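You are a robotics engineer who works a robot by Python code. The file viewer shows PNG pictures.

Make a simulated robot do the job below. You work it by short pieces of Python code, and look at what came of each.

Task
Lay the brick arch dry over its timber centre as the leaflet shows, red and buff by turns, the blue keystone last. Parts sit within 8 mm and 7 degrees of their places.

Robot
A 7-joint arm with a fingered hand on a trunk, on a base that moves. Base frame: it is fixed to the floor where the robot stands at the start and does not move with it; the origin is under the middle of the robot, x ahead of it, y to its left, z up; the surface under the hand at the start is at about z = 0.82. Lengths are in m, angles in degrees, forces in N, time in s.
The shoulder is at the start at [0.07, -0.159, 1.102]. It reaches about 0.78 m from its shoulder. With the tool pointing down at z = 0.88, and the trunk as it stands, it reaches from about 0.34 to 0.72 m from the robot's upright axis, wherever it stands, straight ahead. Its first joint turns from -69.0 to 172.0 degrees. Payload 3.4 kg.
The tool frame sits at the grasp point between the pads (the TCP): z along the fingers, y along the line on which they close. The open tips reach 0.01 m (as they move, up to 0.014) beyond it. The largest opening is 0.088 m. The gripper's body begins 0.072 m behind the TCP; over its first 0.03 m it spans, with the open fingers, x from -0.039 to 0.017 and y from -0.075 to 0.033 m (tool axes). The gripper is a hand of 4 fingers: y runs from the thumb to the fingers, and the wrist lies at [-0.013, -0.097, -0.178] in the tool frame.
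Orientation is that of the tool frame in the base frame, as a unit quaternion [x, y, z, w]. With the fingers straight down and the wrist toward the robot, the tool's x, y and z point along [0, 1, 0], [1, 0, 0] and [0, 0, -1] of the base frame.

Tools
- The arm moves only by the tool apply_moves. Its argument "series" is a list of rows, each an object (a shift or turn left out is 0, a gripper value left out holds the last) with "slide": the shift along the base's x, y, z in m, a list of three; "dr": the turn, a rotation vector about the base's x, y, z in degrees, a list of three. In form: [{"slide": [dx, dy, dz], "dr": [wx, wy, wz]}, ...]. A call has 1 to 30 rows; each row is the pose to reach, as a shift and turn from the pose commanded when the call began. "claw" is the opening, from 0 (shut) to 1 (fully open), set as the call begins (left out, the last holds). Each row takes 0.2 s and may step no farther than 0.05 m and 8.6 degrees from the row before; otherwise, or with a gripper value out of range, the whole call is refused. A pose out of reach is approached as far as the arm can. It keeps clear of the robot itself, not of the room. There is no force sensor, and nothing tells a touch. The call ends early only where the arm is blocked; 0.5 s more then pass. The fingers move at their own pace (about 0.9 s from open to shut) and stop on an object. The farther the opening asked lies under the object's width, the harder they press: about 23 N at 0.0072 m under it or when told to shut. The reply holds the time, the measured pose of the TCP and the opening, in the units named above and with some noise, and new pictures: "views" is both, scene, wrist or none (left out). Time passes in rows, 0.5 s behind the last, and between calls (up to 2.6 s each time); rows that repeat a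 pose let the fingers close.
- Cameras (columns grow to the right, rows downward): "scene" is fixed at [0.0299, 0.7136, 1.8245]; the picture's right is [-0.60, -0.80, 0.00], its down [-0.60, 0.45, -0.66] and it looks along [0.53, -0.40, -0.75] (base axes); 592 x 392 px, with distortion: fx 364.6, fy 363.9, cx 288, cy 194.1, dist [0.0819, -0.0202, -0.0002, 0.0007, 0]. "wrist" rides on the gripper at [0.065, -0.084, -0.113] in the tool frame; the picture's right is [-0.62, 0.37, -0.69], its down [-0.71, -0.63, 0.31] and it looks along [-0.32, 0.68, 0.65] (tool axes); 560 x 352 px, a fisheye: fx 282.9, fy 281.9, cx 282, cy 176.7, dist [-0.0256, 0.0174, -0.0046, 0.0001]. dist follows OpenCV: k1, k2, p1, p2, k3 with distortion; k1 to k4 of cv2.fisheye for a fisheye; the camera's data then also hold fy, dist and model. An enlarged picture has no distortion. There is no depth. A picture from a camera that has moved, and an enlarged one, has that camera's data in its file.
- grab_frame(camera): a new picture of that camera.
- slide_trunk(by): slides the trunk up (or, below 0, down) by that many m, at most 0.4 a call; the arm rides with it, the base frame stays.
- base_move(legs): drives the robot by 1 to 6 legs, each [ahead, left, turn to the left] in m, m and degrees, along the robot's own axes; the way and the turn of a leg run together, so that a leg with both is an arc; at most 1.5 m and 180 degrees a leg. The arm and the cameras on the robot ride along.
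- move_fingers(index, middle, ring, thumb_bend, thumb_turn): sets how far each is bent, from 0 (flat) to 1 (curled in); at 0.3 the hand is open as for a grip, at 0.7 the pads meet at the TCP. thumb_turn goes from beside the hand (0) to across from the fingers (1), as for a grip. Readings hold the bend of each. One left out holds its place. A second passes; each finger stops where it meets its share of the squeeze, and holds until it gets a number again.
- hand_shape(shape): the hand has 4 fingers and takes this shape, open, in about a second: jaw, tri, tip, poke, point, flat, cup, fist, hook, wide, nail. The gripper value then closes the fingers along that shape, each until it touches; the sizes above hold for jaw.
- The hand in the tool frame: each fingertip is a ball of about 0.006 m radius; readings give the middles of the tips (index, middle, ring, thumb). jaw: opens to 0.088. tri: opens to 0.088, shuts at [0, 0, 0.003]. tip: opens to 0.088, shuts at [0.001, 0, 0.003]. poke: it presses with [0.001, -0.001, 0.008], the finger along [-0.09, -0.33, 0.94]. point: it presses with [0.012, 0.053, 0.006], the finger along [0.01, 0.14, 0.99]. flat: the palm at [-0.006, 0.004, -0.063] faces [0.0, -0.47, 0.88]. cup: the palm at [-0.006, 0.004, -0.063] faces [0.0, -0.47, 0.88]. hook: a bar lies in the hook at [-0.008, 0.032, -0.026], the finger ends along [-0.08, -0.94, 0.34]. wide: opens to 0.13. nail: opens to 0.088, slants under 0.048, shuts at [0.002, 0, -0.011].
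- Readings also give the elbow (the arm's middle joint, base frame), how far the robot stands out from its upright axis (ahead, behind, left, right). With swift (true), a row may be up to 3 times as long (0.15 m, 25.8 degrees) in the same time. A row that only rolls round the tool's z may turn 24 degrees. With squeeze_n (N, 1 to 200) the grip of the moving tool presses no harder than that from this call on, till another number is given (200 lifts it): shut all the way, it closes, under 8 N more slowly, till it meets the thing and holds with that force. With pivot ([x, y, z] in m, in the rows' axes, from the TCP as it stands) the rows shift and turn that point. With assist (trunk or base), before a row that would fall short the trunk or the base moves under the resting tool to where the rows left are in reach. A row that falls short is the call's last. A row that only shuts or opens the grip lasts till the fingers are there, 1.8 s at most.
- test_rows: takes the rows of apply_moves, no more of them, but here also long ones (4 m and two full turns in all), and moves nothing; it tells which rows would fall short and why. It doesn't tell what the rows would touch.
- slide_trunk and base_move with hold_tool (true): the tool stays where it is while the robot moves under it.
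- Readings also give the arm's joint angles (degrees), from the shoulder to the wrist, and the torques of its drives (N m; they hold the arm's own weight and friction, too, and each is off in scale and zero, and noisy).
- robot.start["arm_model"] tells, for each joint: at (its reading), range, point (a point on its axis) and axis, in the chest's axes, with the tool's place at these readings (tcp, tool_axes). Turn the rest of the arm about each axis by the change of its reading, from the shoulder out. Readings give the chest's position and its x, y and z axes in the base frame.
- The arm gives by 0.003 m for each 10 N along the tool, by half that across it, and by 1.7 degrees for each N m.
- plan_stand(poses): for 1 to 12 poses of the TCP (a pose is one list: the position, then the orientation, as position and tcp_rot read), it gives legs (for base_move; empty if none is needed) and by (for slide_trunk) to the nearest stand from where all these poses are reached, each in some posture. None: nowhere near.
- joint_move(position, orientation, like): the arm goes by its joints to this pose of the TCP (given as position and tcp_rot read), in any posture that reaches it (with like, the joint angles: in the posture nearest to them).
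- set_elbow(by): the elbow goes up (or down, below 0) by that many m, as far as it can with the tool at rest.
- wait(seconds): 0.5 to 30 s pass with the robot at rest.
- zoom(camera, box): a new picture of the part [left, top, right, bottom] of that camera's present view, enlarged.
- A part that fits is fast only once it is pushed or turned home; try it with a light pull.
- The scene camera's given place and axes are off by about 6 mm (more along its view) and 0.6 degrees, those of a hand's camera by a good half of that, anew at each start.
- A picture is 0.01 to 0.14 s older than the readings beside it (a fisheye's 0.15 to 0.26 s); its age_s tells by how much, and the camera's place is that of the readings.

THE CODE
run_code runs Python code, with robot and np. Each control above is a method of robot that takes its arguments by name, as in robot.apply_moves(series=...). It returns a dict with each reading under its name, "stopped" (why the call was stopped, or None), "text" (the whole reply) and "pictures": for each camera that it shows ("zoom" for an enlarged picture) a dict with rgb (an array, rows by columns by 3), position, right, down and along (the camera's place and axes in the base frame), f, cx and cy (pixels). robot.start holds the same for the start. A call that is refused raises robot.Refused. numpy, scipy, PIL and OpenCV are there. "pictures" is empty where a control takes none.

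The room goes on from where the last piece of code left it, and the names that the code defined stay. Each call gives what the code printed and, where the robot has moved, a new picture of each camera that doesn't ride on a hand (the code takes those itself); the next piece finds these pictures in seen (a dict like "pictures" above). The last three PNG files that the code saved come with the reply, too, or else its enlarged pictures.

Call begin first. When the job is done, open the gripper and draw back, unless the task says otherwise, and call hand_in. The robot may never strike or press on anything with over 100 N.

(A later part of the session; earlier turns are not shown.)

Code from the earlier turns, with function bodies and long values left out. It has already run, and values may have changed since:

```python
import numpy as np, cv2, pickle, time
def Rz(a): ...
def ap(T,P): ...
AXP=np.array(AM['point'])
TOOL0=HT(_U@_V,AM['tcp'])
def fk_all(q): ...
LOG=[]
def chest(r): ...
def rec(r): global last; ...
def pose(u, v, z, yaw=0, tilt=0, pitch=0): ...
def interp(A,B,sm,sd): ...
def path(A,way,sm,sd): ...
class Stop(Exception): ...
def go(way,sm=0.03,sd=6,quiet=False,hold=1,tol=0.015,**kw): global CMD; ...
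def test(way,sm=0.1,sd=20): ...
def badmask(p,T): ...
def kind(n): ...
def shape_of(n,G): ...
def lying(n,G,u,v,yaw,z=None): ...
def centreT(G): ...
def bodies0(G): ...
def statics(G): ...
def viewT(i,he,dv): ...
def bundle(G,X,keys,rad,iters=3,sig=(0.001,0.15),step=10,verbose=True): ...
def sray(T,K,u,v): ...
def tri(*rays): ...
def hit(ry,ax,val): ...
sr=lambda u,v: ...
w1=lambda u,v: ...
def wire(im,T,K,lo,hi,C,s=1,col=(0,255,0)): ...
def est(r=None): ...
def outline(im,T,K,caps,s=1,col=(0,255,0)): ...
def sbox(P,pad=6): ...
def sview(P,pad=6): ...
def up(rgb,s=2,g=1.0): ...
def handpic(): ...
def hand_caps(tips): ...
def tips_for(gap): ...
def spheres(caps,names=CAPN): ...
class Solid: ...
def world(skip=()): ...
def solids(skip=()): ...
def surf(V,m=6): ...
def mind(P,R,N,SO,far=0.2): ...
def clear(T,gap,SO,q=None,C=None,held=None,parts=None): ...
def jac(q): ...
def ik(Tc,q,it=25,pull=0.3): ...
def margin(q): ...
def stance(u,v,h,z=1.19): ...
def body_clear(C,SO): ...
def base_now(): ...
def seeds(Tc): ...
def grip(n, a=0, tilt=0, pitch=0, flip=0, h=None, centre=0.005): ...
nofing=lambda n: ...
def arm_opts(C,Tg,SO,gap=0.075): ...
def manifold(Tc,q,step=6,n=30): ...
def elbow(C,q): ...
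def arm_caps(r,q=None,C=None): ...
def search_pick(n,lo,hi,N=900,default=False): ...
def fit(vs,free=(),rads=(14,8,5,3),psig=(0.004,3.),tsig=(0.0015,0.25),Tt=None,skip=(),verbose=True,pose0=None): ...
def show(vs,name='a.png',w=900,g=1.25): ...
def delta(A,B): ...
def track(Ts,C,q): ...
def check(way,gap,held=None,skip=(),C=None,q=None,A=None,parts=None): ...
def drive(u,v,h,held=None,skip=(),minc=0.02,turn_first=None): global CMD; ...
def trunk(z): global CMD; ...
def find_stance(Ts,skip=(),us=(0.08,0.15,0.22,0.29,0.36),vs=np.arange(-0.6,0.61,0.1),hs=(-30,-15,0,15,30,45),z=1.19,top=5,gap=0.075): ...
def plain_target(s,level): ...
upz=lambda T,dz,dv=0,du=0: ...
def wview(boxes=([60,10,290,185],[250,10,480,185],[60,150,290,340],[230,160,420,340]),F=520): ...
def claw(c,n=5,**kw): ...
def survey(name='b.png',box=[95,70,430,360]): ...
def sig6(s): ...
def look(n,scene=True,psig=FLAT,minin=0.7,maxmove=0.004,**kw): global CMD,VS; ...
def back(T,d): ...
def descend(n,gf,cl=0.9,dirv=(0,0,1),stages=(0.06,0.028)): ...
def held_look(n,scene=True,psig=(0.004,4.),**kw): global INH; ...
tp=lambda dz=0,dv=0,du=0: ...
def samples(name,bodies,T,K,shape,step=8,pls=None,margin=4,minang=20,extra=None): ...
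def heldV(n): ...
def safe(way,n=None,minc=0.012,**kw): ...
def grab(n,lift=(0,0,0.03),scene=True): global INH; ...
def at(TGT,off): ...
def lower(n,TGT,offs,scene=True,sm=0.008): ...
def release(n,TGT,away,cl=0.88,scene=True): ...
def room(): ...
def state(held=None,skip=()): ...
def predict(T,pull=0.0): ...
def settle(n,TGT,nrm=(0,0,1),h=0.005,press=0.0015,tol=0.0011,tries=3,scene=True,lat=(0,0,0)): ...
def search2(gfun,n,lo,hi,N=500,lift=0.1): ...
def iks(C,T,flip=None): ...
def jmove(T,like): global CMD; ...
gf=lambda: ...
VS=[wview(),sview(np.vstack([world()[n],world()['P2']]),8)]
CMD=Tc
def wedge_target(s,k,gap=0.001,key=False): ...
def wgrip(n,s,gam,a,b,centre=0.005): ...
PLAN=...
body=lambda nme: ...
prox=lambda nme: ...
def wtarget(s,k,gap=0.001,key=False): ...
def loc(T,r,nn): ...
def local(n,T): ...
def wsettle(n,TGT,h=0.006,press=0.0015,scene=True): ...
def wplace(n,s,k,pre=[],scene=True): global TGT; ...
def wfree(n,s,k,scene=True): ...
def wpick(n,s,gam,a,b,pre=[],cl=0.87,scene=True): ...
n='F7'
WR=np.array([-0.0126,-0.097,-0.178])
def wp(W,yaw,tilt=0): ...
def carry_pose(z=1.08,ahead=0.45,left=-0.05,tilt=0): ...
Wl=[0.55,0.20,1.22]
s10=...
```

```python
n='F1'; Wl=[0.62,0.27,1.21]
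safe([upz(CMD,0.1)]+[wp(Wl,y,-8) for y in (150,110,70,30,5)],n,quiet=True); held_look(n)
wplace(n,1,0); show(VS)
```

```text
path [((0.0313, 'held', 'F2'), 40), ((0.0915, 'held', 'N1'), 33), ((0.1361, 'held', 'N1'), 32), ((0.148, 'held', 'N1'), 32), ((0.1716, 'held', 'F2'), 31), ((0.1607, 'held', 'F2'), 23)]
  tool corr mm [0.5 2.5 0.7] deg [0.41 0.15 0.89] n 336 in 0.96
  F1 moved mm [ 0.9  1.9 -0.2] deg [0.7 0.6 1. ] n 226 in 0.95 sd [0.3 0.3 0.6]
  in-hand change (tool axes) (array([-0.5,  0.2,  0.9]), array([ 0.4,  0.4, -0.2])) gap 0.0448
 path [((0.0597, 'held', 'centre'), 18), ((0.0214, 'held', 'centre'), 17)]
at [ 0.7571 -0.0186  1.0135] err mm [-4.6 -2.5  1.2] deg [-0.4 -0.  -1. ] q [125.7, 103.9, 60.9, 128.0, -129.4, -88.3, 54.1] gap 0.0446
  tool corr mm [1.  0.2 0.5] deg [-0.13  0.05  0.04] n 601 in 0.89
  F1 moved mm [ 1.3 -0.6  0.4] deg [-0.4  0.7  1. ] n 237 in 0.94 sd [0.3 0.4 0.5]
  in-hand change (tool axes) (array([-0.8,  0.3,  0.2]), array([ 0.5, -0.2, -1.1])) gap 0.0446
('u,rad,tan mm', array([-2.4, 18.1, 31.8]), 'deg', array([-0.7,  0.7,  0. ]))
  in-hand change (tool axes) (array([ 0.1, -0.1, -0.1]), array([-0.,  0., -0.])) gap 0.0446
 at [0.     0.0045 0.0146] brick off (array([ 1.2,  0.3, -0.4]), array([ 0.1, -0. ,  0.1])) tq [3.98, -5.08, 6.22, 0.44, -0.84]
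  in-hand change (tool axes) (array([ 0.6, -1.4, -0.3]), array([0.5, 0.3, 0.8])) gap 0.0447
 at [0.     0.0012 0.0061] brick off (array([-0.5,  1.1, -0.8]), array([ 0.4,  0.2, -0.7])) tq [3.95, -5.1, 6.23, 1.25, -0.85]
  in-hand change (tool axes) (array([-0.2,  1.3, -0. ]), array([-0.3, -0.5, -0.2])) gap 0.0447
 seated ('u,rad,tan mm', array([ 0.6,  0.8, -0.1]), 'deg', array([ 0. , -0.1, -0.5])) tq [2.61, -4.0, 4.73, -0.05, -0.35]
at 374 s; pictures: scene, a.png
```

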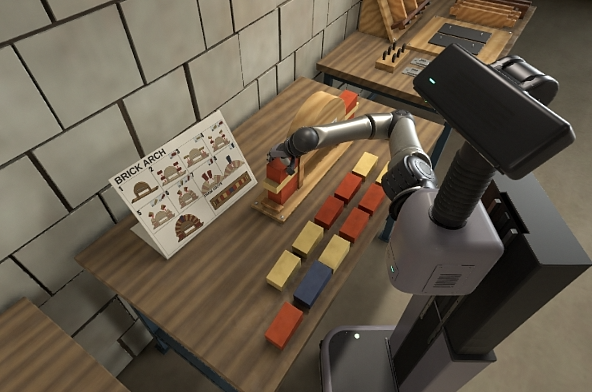

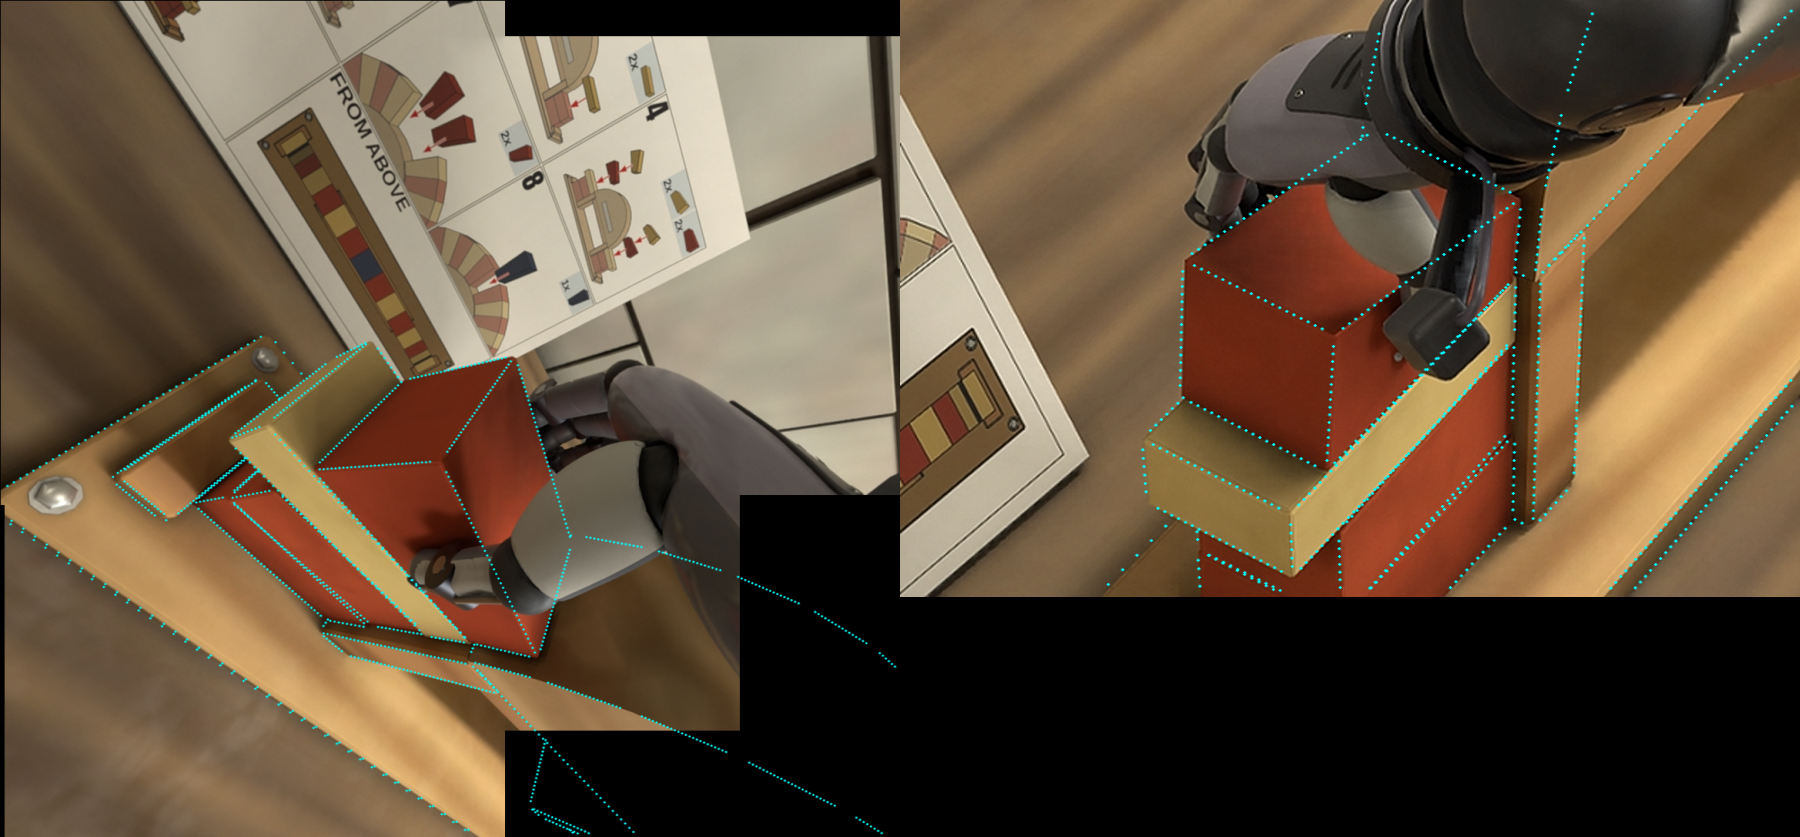

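```python
lib11=r'''
isarm=lambda nme: nme in('upper','fore')
def safe(way,n=None,minc=0.012,minarm=0.03,**kw):
    if not isinstance(way,list): way=[way]
    tx=test(way)['text']
    if not tx.startswith('every'): print(tx); raise Stop('reach')
    gap=max(last['finger_gap'],0.056); sk=[n] if n else []
    c=check(way,gap,heldV(n) if n else None,sk); lo=min(x[0] for x in c)
    if lo[0]<minc: print(c); raise Stop('tight path')
    worst=(1,)
    for i,B in enumerate(way):
        a=check([B],gap,None,sk,parts=isarm)[0][0]; worst=min(worst,a)
        if a[0]<minarm: print(i,a); raise Stop('arm tight')
        T=go([B],hold=1 if i==len(way)-1 else 0,tol=0.015,**{**kw,'quiet':True})
    print(' path min',lo,'arm',worst,'q',last['joint angles'])
    return T
'''
open('lib11.py','w').write(lib11); exec(lib11)
src=open('lib4.py').read().replace("np.linalg.norm(e)>0.005","np.linalg.norm(e)>0.007"); open('lib4.py','w').write(src); exec(src)
wfree(n,1,0); va=VS
safe([upz(CMD,0.03,0.02),upz(CMD,0.04,0.12,-0.08)])
print(*find_stance([wgrip('F3',1,15,0.005,0.002),upz(wgrip('F3',1,15,0.005,0.002),0.12)],['F3'],top=8,us=(0.08,0.15,0.22),vs=(-0.2,-0.1,0,0.1),hs=(0,15,30,45),z=1.19),sep='\n'); show(va)
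```

```text
tool corr mm [ 1.6  0.5 -2.8] deg [-0.07  0.12 -0.04] n 624 in 0.89
  F1 moved mm [ 0.2 -0.3 -0.7] deg [ 0.  -0.3 -0.3] n 268 in 0.97 sd [0.2 0.3 0.4]
PLACED F1 ('u,rad,tan mm', array([ 0.8,  1.3, -0.7]), 'deg', array([ 0. , -0.4, -0.8]))
 path min (0.0318, 'itip', 'F1') arm (0.1352, 'upper', 'centre') q [126.4, 79.6, 68.2, 138.0, -113.8, -103.6, 82.8]
(22.1, (0.08, -0.1, 30), [[80, 26, 70, 49, -43, -82, -143], [93, 33, 72, 63, -42, -89, -132]])
(22.1, (0.08, -0.1, 45), [[85, 51, 63, 67, -40, -74, -142], [98, 59, 69, 78, -44, -85, -129]])
(22.1, (0.08, 0.0, 30), [[84, 45, 64, 67, -44, -79, -147], [97, 52, 69, 78, -45, -89, -135]])
(22.1, (0.08, 0.0, 45), [[88, 68, 59, 79, -45, -75, -147], [100, 77, 69, 88, -49, -90, -133]])
(22.1, (0.15, -0.2, 30), [[79, 14, 71, 50, -43, -75, -132], [93, 20, 74, 63, -40, -80, -121]])
(22.1, (0.15, -0.2, 45), [[84, 39, 65, 70, -40, -66, -130], [97, 45, 70, 80, -41, -74, -118]])
(22.1, (0.15, -0.1, 15), [[80, 11, 70, 58, -46, -77, -135], [94, 17, 73, 70, -41, -82, -126]])
(22.1, (0.15, -0.1, 30), [[85, 35, 64, 76, -44, -68, -133], [97, 41, 70, 86, -42, -77, -122]])
at 381 s; pictures: scene, a.png
```

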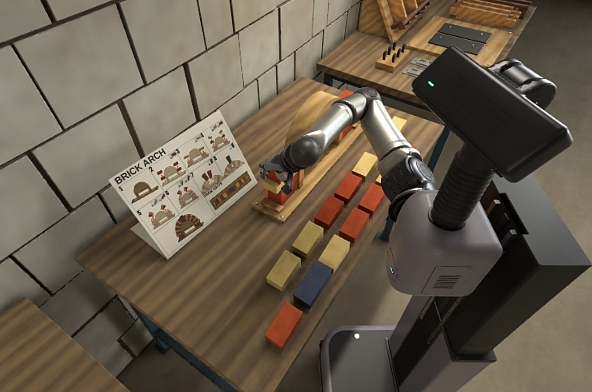

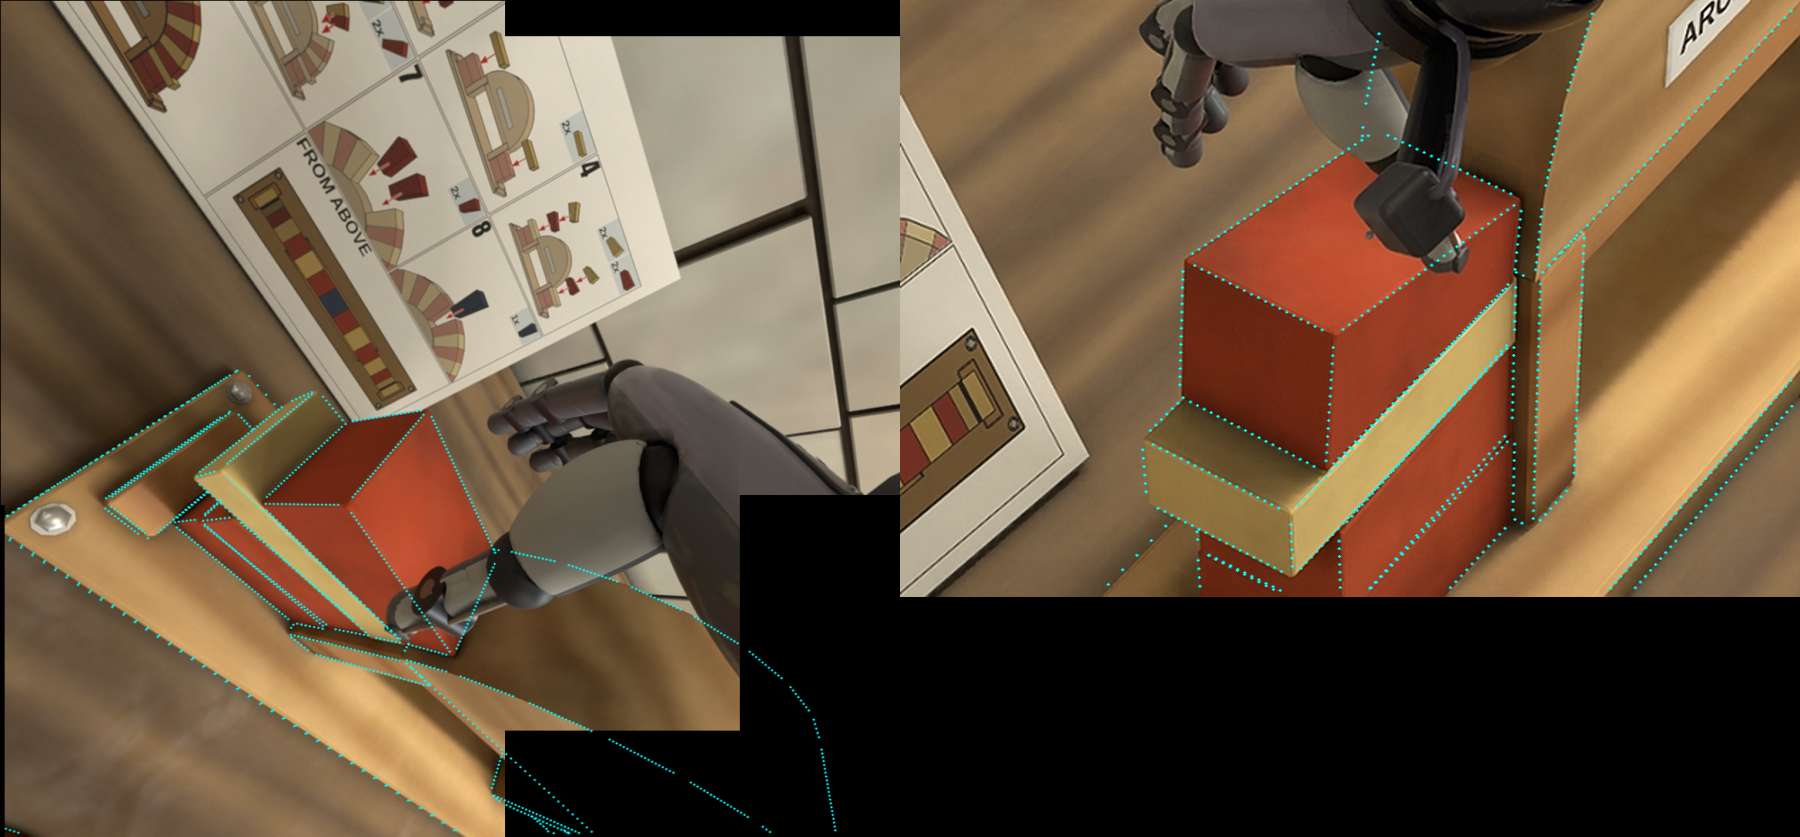

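```python
drive(0.15,-0.08,30,minc=0.015)
Wl=[0.55,0.16,1.22]
wpick('F3',1,10,0.004,0.002,pre=[wp(Wl,y) for y in (10,60,105,150)]); state(skip=['F3']); show(VS)
```

```text
base [ 0.1527 -0.0776 30.6   ] sweep (0.0552, 'mdist', 'centre')
would fall short: row 15, 16 (row 15: the arm would meet the robot's body; short by 0.004 m and 12.0 degrees; another posture of the arm reaches the last pose; with assist the robot looks for a place from which the rows are in reach)
fingertips at the last pose, as now bent (base frame): [[0.487, 0.236, 0.828], [0.481, 0.248, 0.831], [0.476, 0.261, 0.836], [0.571, 0.268, 0.831]]
Traceback (most recent call last):
  File "code68", line 4, in <module>
    wpick('F3',1,10,0.004,0.002,pre=[wp(Wl,y) for y in (10,60,105,150)]); state(skip=['F3']); show(VS)
    ~~~~~^^^^^^^^^^^^^^^^^^^^^^^^^^^^^^^^^^^^^^^^^^^^^^^^^^^^^^^^^^^^^^^
Stop: reach
at 383 s; pictures: scene
```

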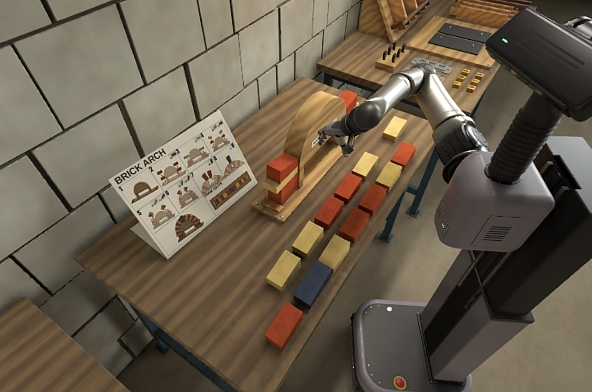

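```python
def selfd(q):
    Ts=fk_all(q); el=ap(Ts[2],AXP[3]); wr=ap(Ts[4],AXP[5]); c=ap(Ts[-1]@TOOL0,[0.067,-0.092,-0.122])
    t=np.clip((c-wr)@(el-wr)/((el-wr)@(el-wr)),0,1); return float(np.linalg.norm(c-wr-t*(el-wr)))
print(selfd([77.4,33.3,84.6,82.9,-59.8,-73.9,-107.0]),selfd([76.0,-11.4,86.7,9.0,-58.1,-94.7,-135.5]),selfd([84.8,2.2,88.3,36.5,-54.7,-93.8,-119.8]),min((selfd(r['joint angles']),r['joint angles']) for r in LOG))
g=wgrip('F3',1,10,0.004,0.002); way=[wp(Wl,y) for y in (10,60,105,150)]+[upz(g,0.12),upz(g,-0.01)]
Ts=path(CMD,way,0.1,20); q=last['joint angles']; A=CMD
for i,T in enumerate(Ts):
    q=track(interp(A,T,0.02,5),chest(last),q)[0][-1]; A=T
    if i>9: print(i+1,round(selfd(q),3),q.round(0))
```

```text
0.08335423061986438 0.0910864655748047 0.08067759861424749 (0.07115241104535244, [86.9, 12.0, 90.1, 56.1, -53.8, -88.6, -105.3])
11 0.092 [102.  27.  82.  95. -62. -53. -28.]
12 0.085 [103.  27.  81.  95. -54. -58. -46.]
13 0.076 [103.  26.  81.  95. -47. -65. -60.]
14 0.073 [101.  36.  76.  94. -44. -72. -88.]
15 0.083 [  98.   43.   72.   88.  -45.  -82. -116.]
16 0.09 [  92.   41.   67.   85.  -47.  -76. -122.]
17 0.094 [  85.   37.   64.   78.  -47.  -71. -128.]
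at 383 s; pictures: none, as the robot has not moved
```

```python
safe([wp(Wl,y) for y in (10,60,105)]); state()
for i in range(2):
    tx=test([wp(Wl,150),upz(g,0.12),upz(g,-0.01)])['text']; print(tx[:200])
    if tx.startswith('every'): break
    rec(robot.set_elbow(by=0.06)); CMD=est(); state()
```

```text
path min (0.0557, 'rdist', 'centre') arm (0.1601, 'upper', 'centre') q [97.9, 26.6, 87.5, 95.3, -78.8, -53.4, -7.2]
  tcp [0.5141 0.2514 1.0412] elbow [ 0.5684 -0.1336  1.2143] chest z 1.179 arm (0.149, 'upper', 'centre') hand (0.2, '', '') q [97.9, 26.6, 87.5, 95.3, -78.8, -53.4, -7.2]
every row is in reach
fingertips at the last pose, as now bent (base frame): [[0.487, 0.236, 0.828], [0.481, 0.248, 0.831], [0.476, 0.261, 0.836], [0.571, 0.268, 0.831]]
at 391 s; pictures: scene
```

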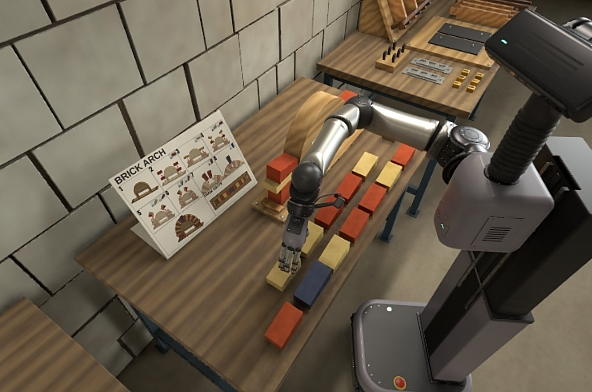

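```python
rec(robot.set_elbow(by=0.06)); CMD=est(); state()
wpick('F3',1,10,0.004,0.002,pre=[wp(Wl,150),upz(g,0.16,0.03,-0.02)]); state(skip=['F3']); print(selfd(last['joint angles'])); show(VS)
```

```text
tcp [0.5136 0.2531 1.0401] elbow [ 0.5561 -0.1273  1.2665] chest z 1.18 arm (0.1918, 'upper', 'centre') hand (0.2, '', '') q [111.0, 24.2, 71.0, 95.3, -64.2, -42.3, -12.2]
 path min (0.0436, 'itip', 'F3') arm (0.0756, 'fore', 'F1') q [84.8, 44.1, 82.1, 87.1, -54.8, -82.7, -115.8]
 descent [((0.0109, 'iprox', 'N3'), 36, np.float64(0.0))]
  tool corr mm [-0.4 -2.7  0.6] deg [-0.02 -0.04 -0.  ] n 663 in 1.00
  F3 moved mm [ 0.1 -0.2 -0. ] deg [-0.  0. -0.] n 256 in 1.00 sd [0.1 0.2 0.1]
 stage 0.07 off (array([-1.4, -4.5,  0.5]), array([-0. , -0.1,  0.2]))
  tool corr mm [-0.9 -1.9  0.3] deg [-0.01 -0.01  0.07] n 543 in 1.00
  F3 moved mm [-0. -0. -0.] deg [-0.  -0.   0.1] n 247 in 0.98 sd [0.1 0.2 0.1]
 stage 0.036 off (array([-1.2,  1.1,  1.3]), array([-0.1, -0. ,  0.2]))
  tool corr mm [-0.3 -1.7 -0.1] deg [ 0.01 -0.03  0.01] n 503 in 0.99
  F3 moved mm [0. 0. 0.] deg [-0.  0. -0.] n 239 in 0.99 sd [0.1 0.2 0.1]
 at grip, off (array([ 1.3, -0.2, -0.7]), array([ 0. ,  0. , -0.4]))
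  tool corr mm [-0.5 -1.6 -2.2] deg [ 0.06 -0.12  0.09] n 517 in 0.99
  F3 moved mm [ 0.1 -2.  -1.3] deg [ 0.2  0.8 -2.3] n 235 in 1.00 sd [0.1 0.2 0.2]
  in-hand change (tool axes) (array([ 0.2, -0.6, -1. ]), array([-0.5, -0.2,  2.5])) gap 0.0456
  tcp [0.582  0.0719 0.8732] elbow [ 0.5695 -0.2064  1.1388] chest z 1.186 arm (0.0457, 'fore', 'F1') hand (0.0431, 'wrist', 'F1') q [79.4, 41.2, 81.1, 81.9, -57.1, -79.2, -119.6]
0.08766949309661988
at 405 s; pictures: scene, a.png
```

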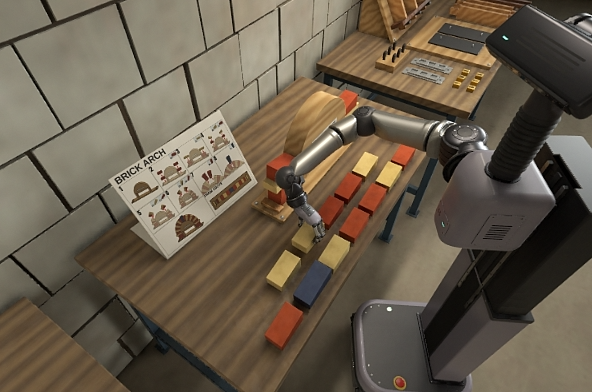

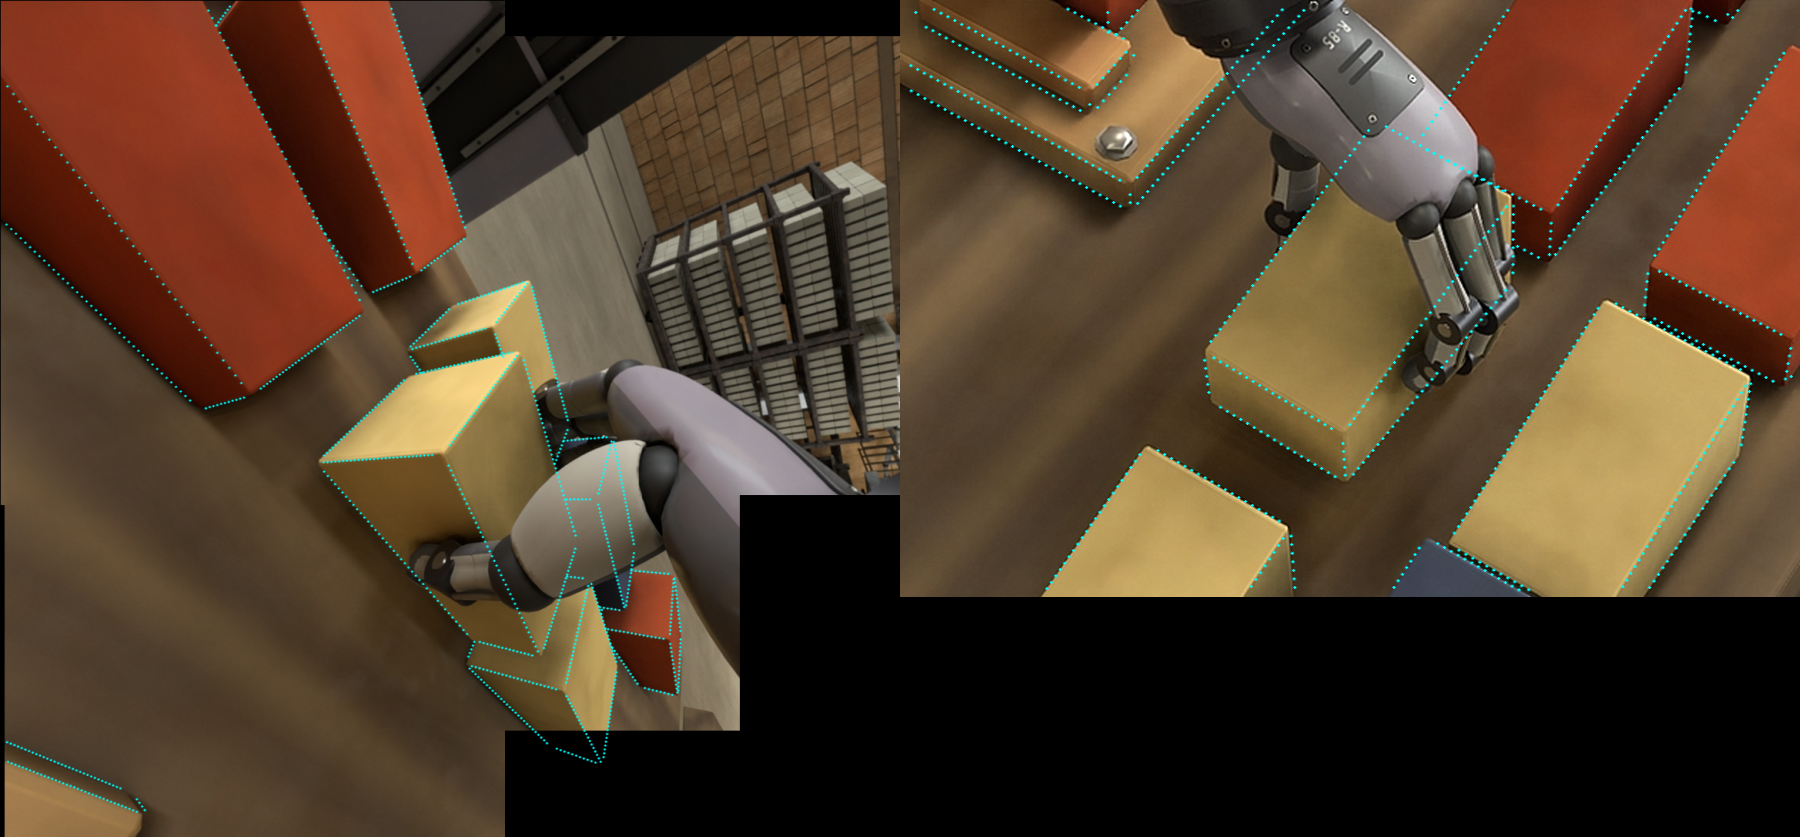

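```python
n='F3'
safe([upz(CMD,0.09,0.02,-0.01)]+[wp(Wl,y,t_) for y,t_ in ((150,-20),(105,-18),(60,-10),(10,0))],n); held_look(n)
wplace(n,1,1); wfree(n,1,1); show(VS)
```

```text
path min (0.03, 'itip', 'N3') arm (0.0578, 'fore', 'F1') q [122.6, 18.5, 55.9, 95.1, -99.3, -67.9, 97.2]
  tool corr mm [ 0.2  3.2 -0.7] deg [0.09 0.11 0.53] n 532 in 0.95
  F3 moved mm [ 0.3  2.5 -1.3] deg [1.1 0.6 2.4] n 244 in 1.00 sd [0.2 0.3 0.4]
  in-hand change (tool axes) (array([-0.7, -0. ,  0.6]), array([ 0.3,  1.1, -1.8])) gap 0.0455
 path min (0.0213, 'held', 'centre') arm (0.1425, 'fore', 'centre') q [133.7, 57.1, 44.5, 104.3, -106.6, -66.2, 78.7]
  tool corr mm [ 2.8  0.1 -0.8] deg [0.04 0.1  0.04] n 608 in 0.93
  F3 moved mm [ 2.7  0.6 -1.6] deg [-0.1  0.5 -1.2] n 254 in 0.94 sd [0.3 0.3 0.5]
  in-hand change (tool axes) (array([ 0.5, -0.1,  0.8]), array([ 0.4, -0.1,  1.2])) gap 0.0455
('u,rad,tan mm', array([ 2.4, 18.7, 31.4]), 'deg', array([-0. , -0.1, -1.5]))
  in-hand change (tool axes) (array([-0.2,  0.2, -0.1]), array([ 0. , -0.1, -0.3])) gap 0.0455
 at [0.     0.0014 0.0152] brick off (array([-1. , -0.6, -0.4]), array([-0.4,  0. , -0.2])) tq [10.78, -5.16, 6.69, -2.67, -0.61]
  in-hand change (tool axes) (array([ 0.1, -0.3, -0.2]), array([-0. ,  0.1, -0.1])) gap 0.0455
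 at [-0.     -0.0001  0.0062] brick off (array([ 0.1, -0.1,  0.2]), array([0.4, 0.2, 0.5])) tq [10.74, -4.21, 6.55, -2.33, -0.75]
  in-hand change (tool axes) (array([-0.7,  0.4,  0. ]), array([ 0.1, -0.5, -1.4])) gap 0.0455
 seated ('u,rad,tan mm', array([ 0.1, -0.4,  0.2]), 'deg', array([-0.2,  1. ,  1.7])) tq [9.4, -4.89, 5.83, -2.56, -0.64]
  tool corr mm [ 1.9  0.8 -1.8] deg [0.02 0.04 0.05] n 616 in 0.90
  F3 moved mm [-0.1  0.1 -0.4] deg [ 0.3 -1.  -0.1] n 269 in 0.97 sd [0.2 0.3 0.4]
PLACED F3 ('u,rad,tan mm', array([-0. ,  0.5, -0.9]), 'deg', array([ 0.1, -0. ,  1.9]))
at 427 s; pictures: scene, a.png
```

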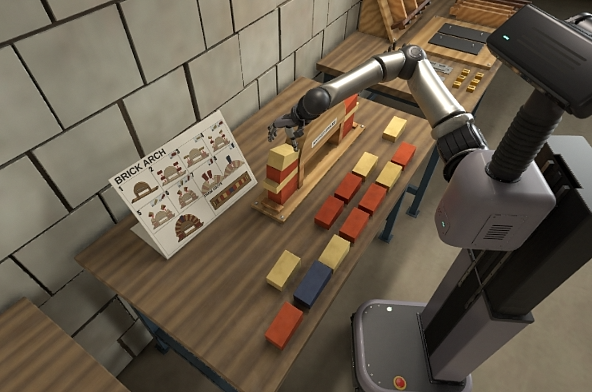

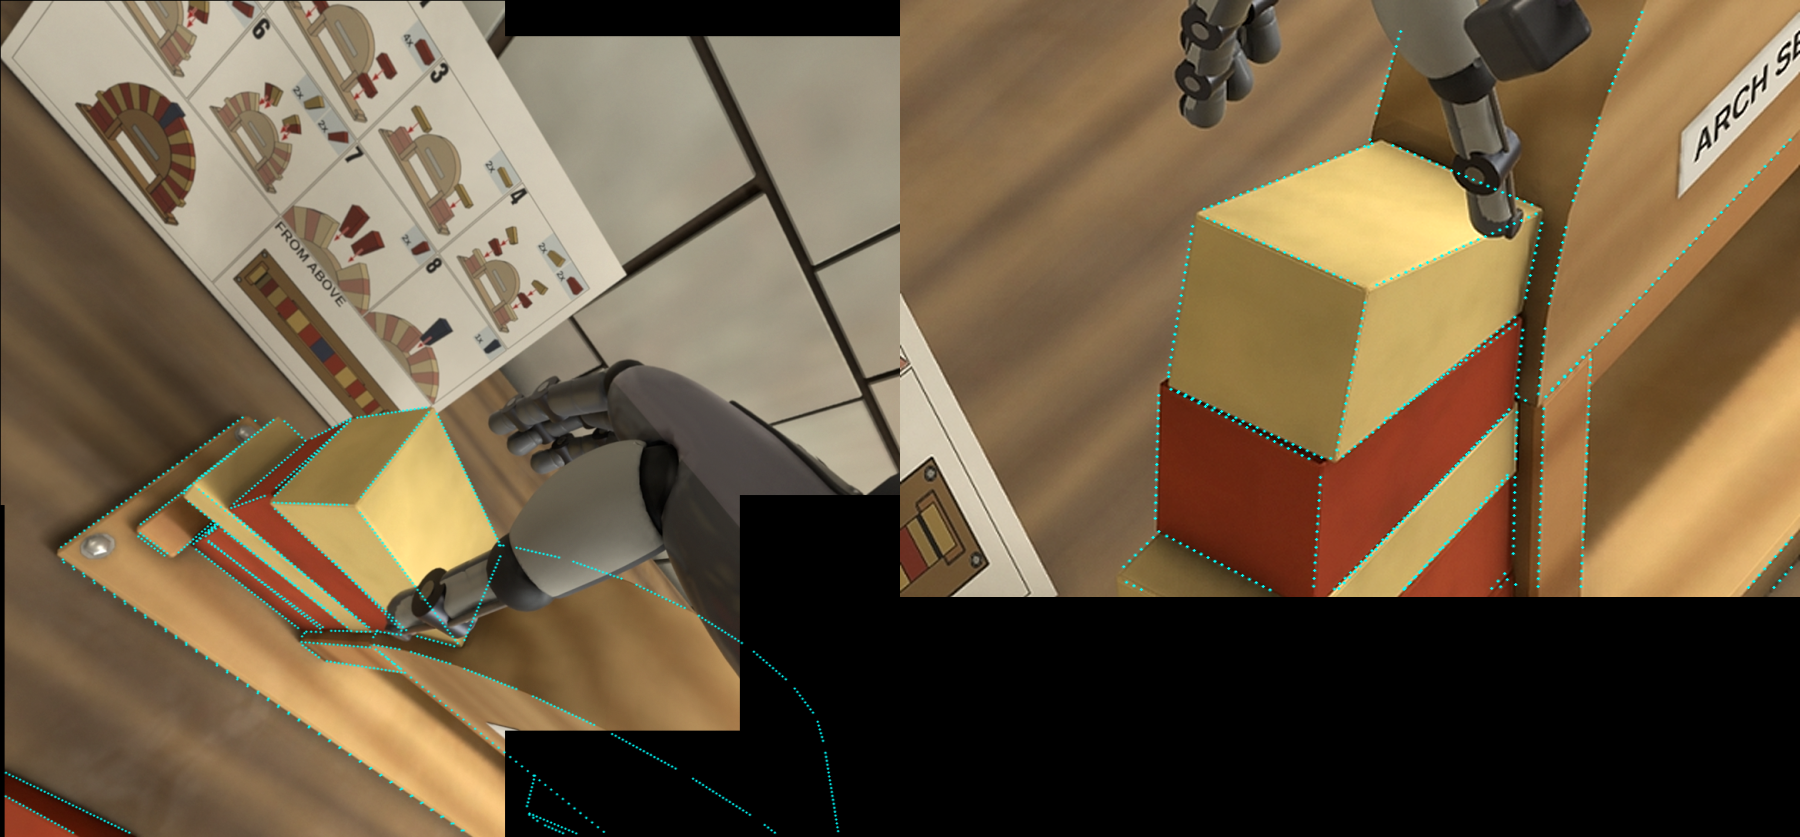

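```python
safe([upz(CMD,0.03,0.0),upz(CMD,0.04,0.02,-0.12),carry_pose(1.10,0.44,0.0)])
drive(0.13,-0.43,0)
n='F8'; wpick(n,-1,15,0.005,0.003)
safe([upz(CMD,0.16,0.0,0.02)],n); held_look(n)
wplace(n,-1,1); wfree(n,-1,1); show(VS)
```

```text
path min (0.0301, 'itip', 'F3') arm (0.1653, 'fore', 'centre') q [136.6, 30.6, 62.6, 122.9, -95.9, -66.7, 91.6]
base [ 0.1313 -0.4467  0.1   ] sweep (0.0795, 'base', 'legR')
 path min (0.0412, 'rtip', 'F8') arm (0.1898, 'fore', 'F8') q [118.8, 68.8, 37.7, 128.7, -137.4, -38.3, 88.4]
 descent [((0.0129, 'rtip', 'table'), 10, np.float64(0.0))]
  tool corr mm [ 0.5 -2.  -0.1] deg [-0.01  0.2  -0.07] n 760 in 0.93
  F8 moved mm [ 0.3 -0.4 -0. ] deg [ 0.  -0.  -0.1] n 230 in 0.97 sd [0.1 0.2 0.1]
 stage 0.07 off (array([ 0.5, -1.3, -1. ]), array([ 0.1,  0.4, -0.1]))
  tool corr mm [-0.2 -2.   1.5] deg [-0.06  0.34 -0.03] n 693 in 0.92
  F8 moved mm [-0.  0. -0.] deg [ 0.  -0.  -0.1] n 227 in 0.94 sd [0.1 0.2 0.1]
 stage 0.036 off (array([-1.9, -0.4,  1.3]), array([-0.1, -0.2, -0. ]))
  tool corr mm [-0.7 -1.9  1.2] deg [-0.1   0.27 -0.12] n 526 in 0.94
  F8 moved mm [ 0.1 -0.  -0. ] deg [0.  0.  0.2] n 223 in 0.94 sd [0.1 0.2 0.1]
 at grip, off (array([ 0.6, -0.6,  1.1]), array([-0.2, -0.3, -0.2]))
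  tool corr mm [-0.6 -2.6 -1.2] deg [-0.01  0.75 -0.01] n 636 in 0.95
  F8 moved mm [-0.4 -2.5  0.9] deg [ 1.1  0.8 -0.2] n 214 in 0.93 sd [0.2 0.2 0.3]
  in-hand change (tool axes) (array([ 0.7,  0.3, -2. ]), array([0. , 1.1, 0.2])) gap 0.0444
 path min (0.0445, 'held', 'table') arm (0.1948, 'upper', 'tableR') q [137.9, 68.2, 40.9, 127.2, -107.2, -46.1, 69.7]
  tool corr mm [ 0.6 -3.  -1.1] deg [-0.1   0.55 -0.11] n 702 in 0.96
  F8 moved mm [ 0.1 -3.3 -0.2] deg [-0.5  0.3 -0.6] n 179 in 0.96 sd [0.2 0.3 0.3]
  in-hand change (tool axes) (array([ 0. , -0.4, -0.9]), array([-0.4, -0.4,  0.4])) gap 0.0441
 path min (0.0213, 'held', 'centre') arm (0.1749, 'fore', 'centre') q [120.3, 17.7, 53.6, 78.1, -88.0, -49.4, 62.7]
  tool corr mm [ 1.7 -2.1  0.8] deg [0.04 0.15 0.09] n 638 in 0.98
  F8 moved mm [ 1.8 -2.3 -0.5] deg [ 0.4  0.6 -0.1] n 176 in 0.90 sd [0.2 0.3 0.4]
  in-hand change (tool axes) (array([-0.2,  0.1,  1.4]), array([0.4, 0.3, 0.2])) gap 0.0437
('u,rad,tan mm', array([-0.7, 18.7, 33.5]), 'deg', array([-0.4, -0.3, -0. ]))
  in-hand change (tool axes) (array([-0.6,  0.1,  0.3]), array([ 0.5,  0.1, -0.2])) gap 0.0437
 at [-0.     -0.0014  0.0152] brick off (array([-0.6, -2. , -0.8]), array([0.2, 0.6, 0.4])) tq [14.56, 0.81, 5.05, -4.34, -0.51]
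  in-hand change (tool axes) (array([-0. ,  0. ,  0.1]), array([ 0.2,  0.3, -0. ])) gap 0.0437
 at [0.     0.0001 0.0062] brick off (array([-0.2, -0.7,  0.4]), array([0.4, 0.2, 0. ])) tq [14.1, 0.4, 4.91, -4.39, -0.57]
  in-hand change (tool axes) (array([-0.1,  0.3, -0.1]), array([0.3, 0.6, 0. ])) gap 0.0438
 seated ('u,rad,tan mm', array([ 0.8, -0. , -0.1]), 'deg', array([-0.9, -0.6,  0.2])) tq [11.91, 0.11, 4.01, -3.5, -0.2]
  tool corr mm [ 2.  -2.  -1.4] deg [-0.03  0.09  0.09] n 577 in 0.94
  F8 moved mm [-0.3  0.3 -0.1] deg [-0.2 -0.4 -0.1] n 195 in 0.95 sd [0.2 0.3 0.4]
PLACED F8 ('u,rad,tan mm', array([ 1.1,  0.7, -0.1]), 'deg', array([-0.8, -0.2,  0.1]))
at 459 s; pictures: scene, a.png
```

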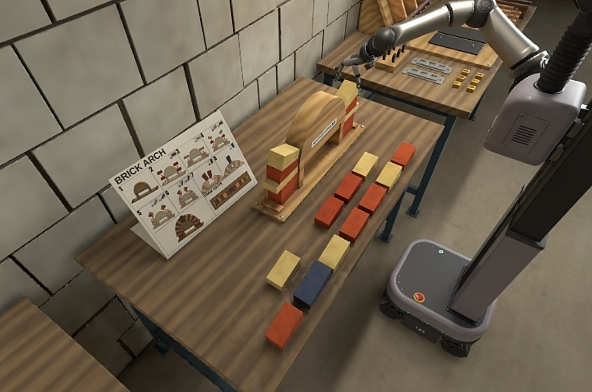

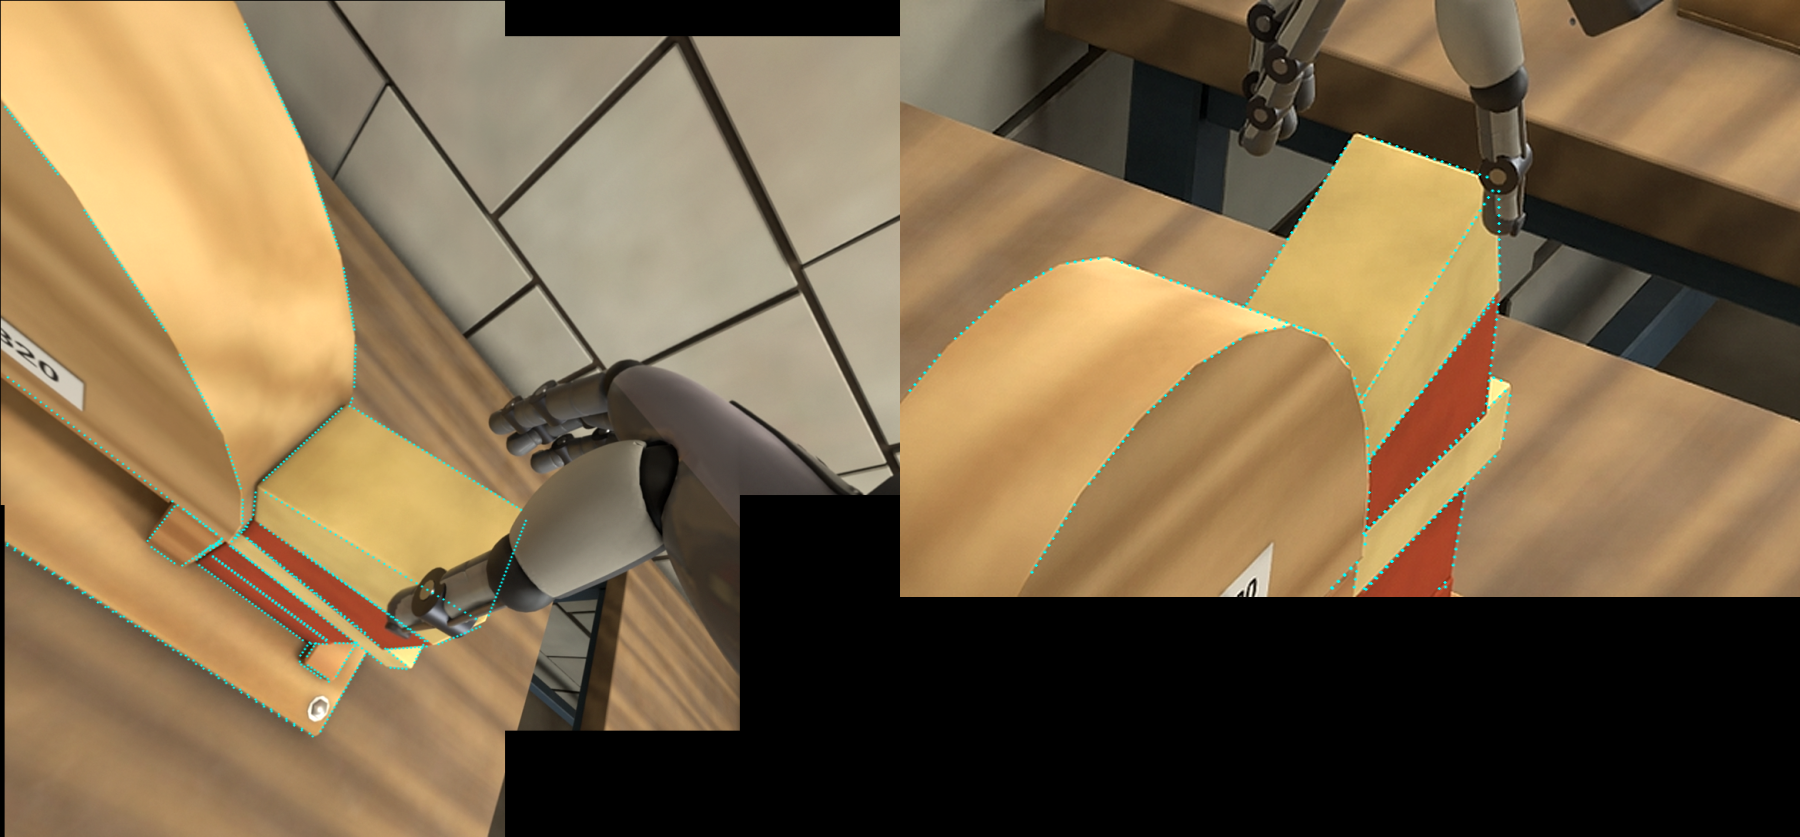

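```python
safe([upz(CMD,0.04,0.0),upz(CMD,0.05,0.0,-0.12),carry_pose(1.12,0.45,0.0)])
drive(0.14,-0.30,5)
n='F4'; wpick(n,-1,22,0.006,0.004)
safe([upz(CMD,0.10),pose(0.60,-0.42,1.13,0,5)],n); held_look(n)
wplace(n,-1,2); wfree(n,-1,2); show(VS)
```

```text
path min (0.033, 'rtip', 'F8') arm (0.1842, 'fore', 'F8') q [144.9, 26.9, 56.5, 119.3, -88.0, -60.4, 87.2]
base [ 0.1381 -0.2929  4.9   ] sweep (0.0773, 'base', 'legR')
 path min (0.0404, 'rtip', 'F4') arm (0.1745, 'fore', 'N4') q [110.7, -7.9, 52.2, 97.0, -126.1, -48.3, 141.9]
 descent [((0.012, 'rtip', 'table'), 19, np.float64(0.0))]
  tool corr mm [1.3 0.8 2.5] deg [0.06 0.05 0.09] n 913 in 0.98
  F4 moved mm [-0.   0.1 -0. ] deg [ 0. -0. -0.] n 222 in 0.96 sd [0.1 0.2 0.1]
 stage 0.07 off (array([2.1, 1.3, 0.6]), array([-0.1,  0.1,  0.1]))
  tool corr mm [1.5 0.9 3. ] deg [-0.02  0.05  0.12] n 905 in 0.96
  F4 moved mm [-0. -0. -0.] deg [ 0.  0. -0.] n 220 in 0.92 sd [0.1 0.2 0.1]
 stage 0.036 off (array([-1.1,  1.7,  0.4]), array([-0.2,  0.1,  0.1]))
  tool corr mm [0.4 1.4 0.8] deg [-0.03 -0.05  0.08] n 813 in 0.94
  F4 moved mm [ 0.1 -0.  -0. ] deg [-0.  0. -0.] n 199 in 0.91 sd [0.1 0.2 0.1]
 at grip, off (array([ 0.6, -0.5,  0.4]), array([ 0.2, -0.3,  0.1]))
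  tool corr mm [ 0.5  1.5 -1.3] deg [ 0.03 -0.06  0.03] n 886 in 0.95
  F4 moved mm [0.8 1.7 0.2] deg [ 0.9  0.5 -1.1] n 191 in 0.89 sd [0.2 0.2 0.4]
  in-hand change (tool axes) (array([ 0.7,  0.3, -1.3]), array([0.1, 0.9, 1.3])) gap 0.0447
 path min (0.0312, 'held', 'F5') arm (0.1458, 'fore', 'N4') q [153.9, 62.6, 45.3, 126.6, -91.8, -65.4, 66.9]
  tool corr mm [ 0.6 -1.2  0.4] deg [-0.13 -0.05 -0.03] n 902 in 0.93
  F4 moved mm [ 1.1 -0.8 -1.2] deg [-0.2 -0.2 -0.2] n 198 in 0.96 sd [0.2 0.4 0.4]
  in-hand change (tool axes) (array([0.3, 0.5, 1.6]), array([-0.1, -0.1,  0.1])) gap 0.0444
 path min (0.0212, 'held', 'centre') arm (0.1909, 'fore', 'centre') q [132.9, 42.1, 45.7, 89.4, -88.1, -52.8, 47.1]
  tool corr mm [ 0.9 -2.2  0.7] deg [0.03 0.16 0.1 ] n 611 in 0.91
  F4 moved mm [ 1.  -2.4  0.1] deg [-0.3  0.4  0.3] n 188 in 0.94 sd [0.2 0.4 0.4]
  in-hand change (tool axes) (array([-0.2,  0.1,  0.6]), array([ 0.2, -0.3, -0.2])) gap 0.0443
('u,rad,tan mm', array([ 1. , 22.9, 23.9]), 'deg', array([ 0.4, -0.1,  0.4]))
  in-hand change (tool axes) (array([ 0.2, -0.1, -0. ]), array([ 0.1,  0. , -0. ])) gap 0.0443
 at [0.     0.0018 0.0151] brick off (array([-0.6,  2.6,  0.9]), array([-0. ,  0.1,  0.3])) tq [12.38, -2.78, 5.87, -3.97, -0.44]
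  in-hand change (tool axes) (array([ 0.1, -0.1, -0. ]), array([ 0. , -0. , -0.1])) gap 0.0443
 at [0.     0.0014 0.0061] brick off (array([1. , 0.5, 1.8]), array([ 0.1,  0.2, -0.1])) tq [13.45, -2.26, 5.89, -3.81, -0.53]
  in-hand change (tool axes) (array([ 0.1, -0.1, -0.1]), array([ 0.4,  0.6, -0. ])) gap 0.0443
 seated ('u,rad,tan mm', array([-0.1,  0.6, -0.7]), 'deg', array([-0.7, -0.6,  0.2])) tq [11.06, -2.23, 4.78, -3.8, -0.31]
  tool corr mm [ 1.2 -1.6  0.5] deg [-0.04  0.21  0.04] n 564 in 0.88
  F4 moved mm [ 0.5  0.  -0.9] deg [-0.4  0.3 -0.6] n 218 in 0.96 sd [0.2 0.4 0.4]
PLACED F4 ('u,rad,tan mm', array([-0.6,  1.2, -1.6]), 'deg', array([-0.3, -1.1, -0.2]))
at 492 s; pictures: scene, a.png
```

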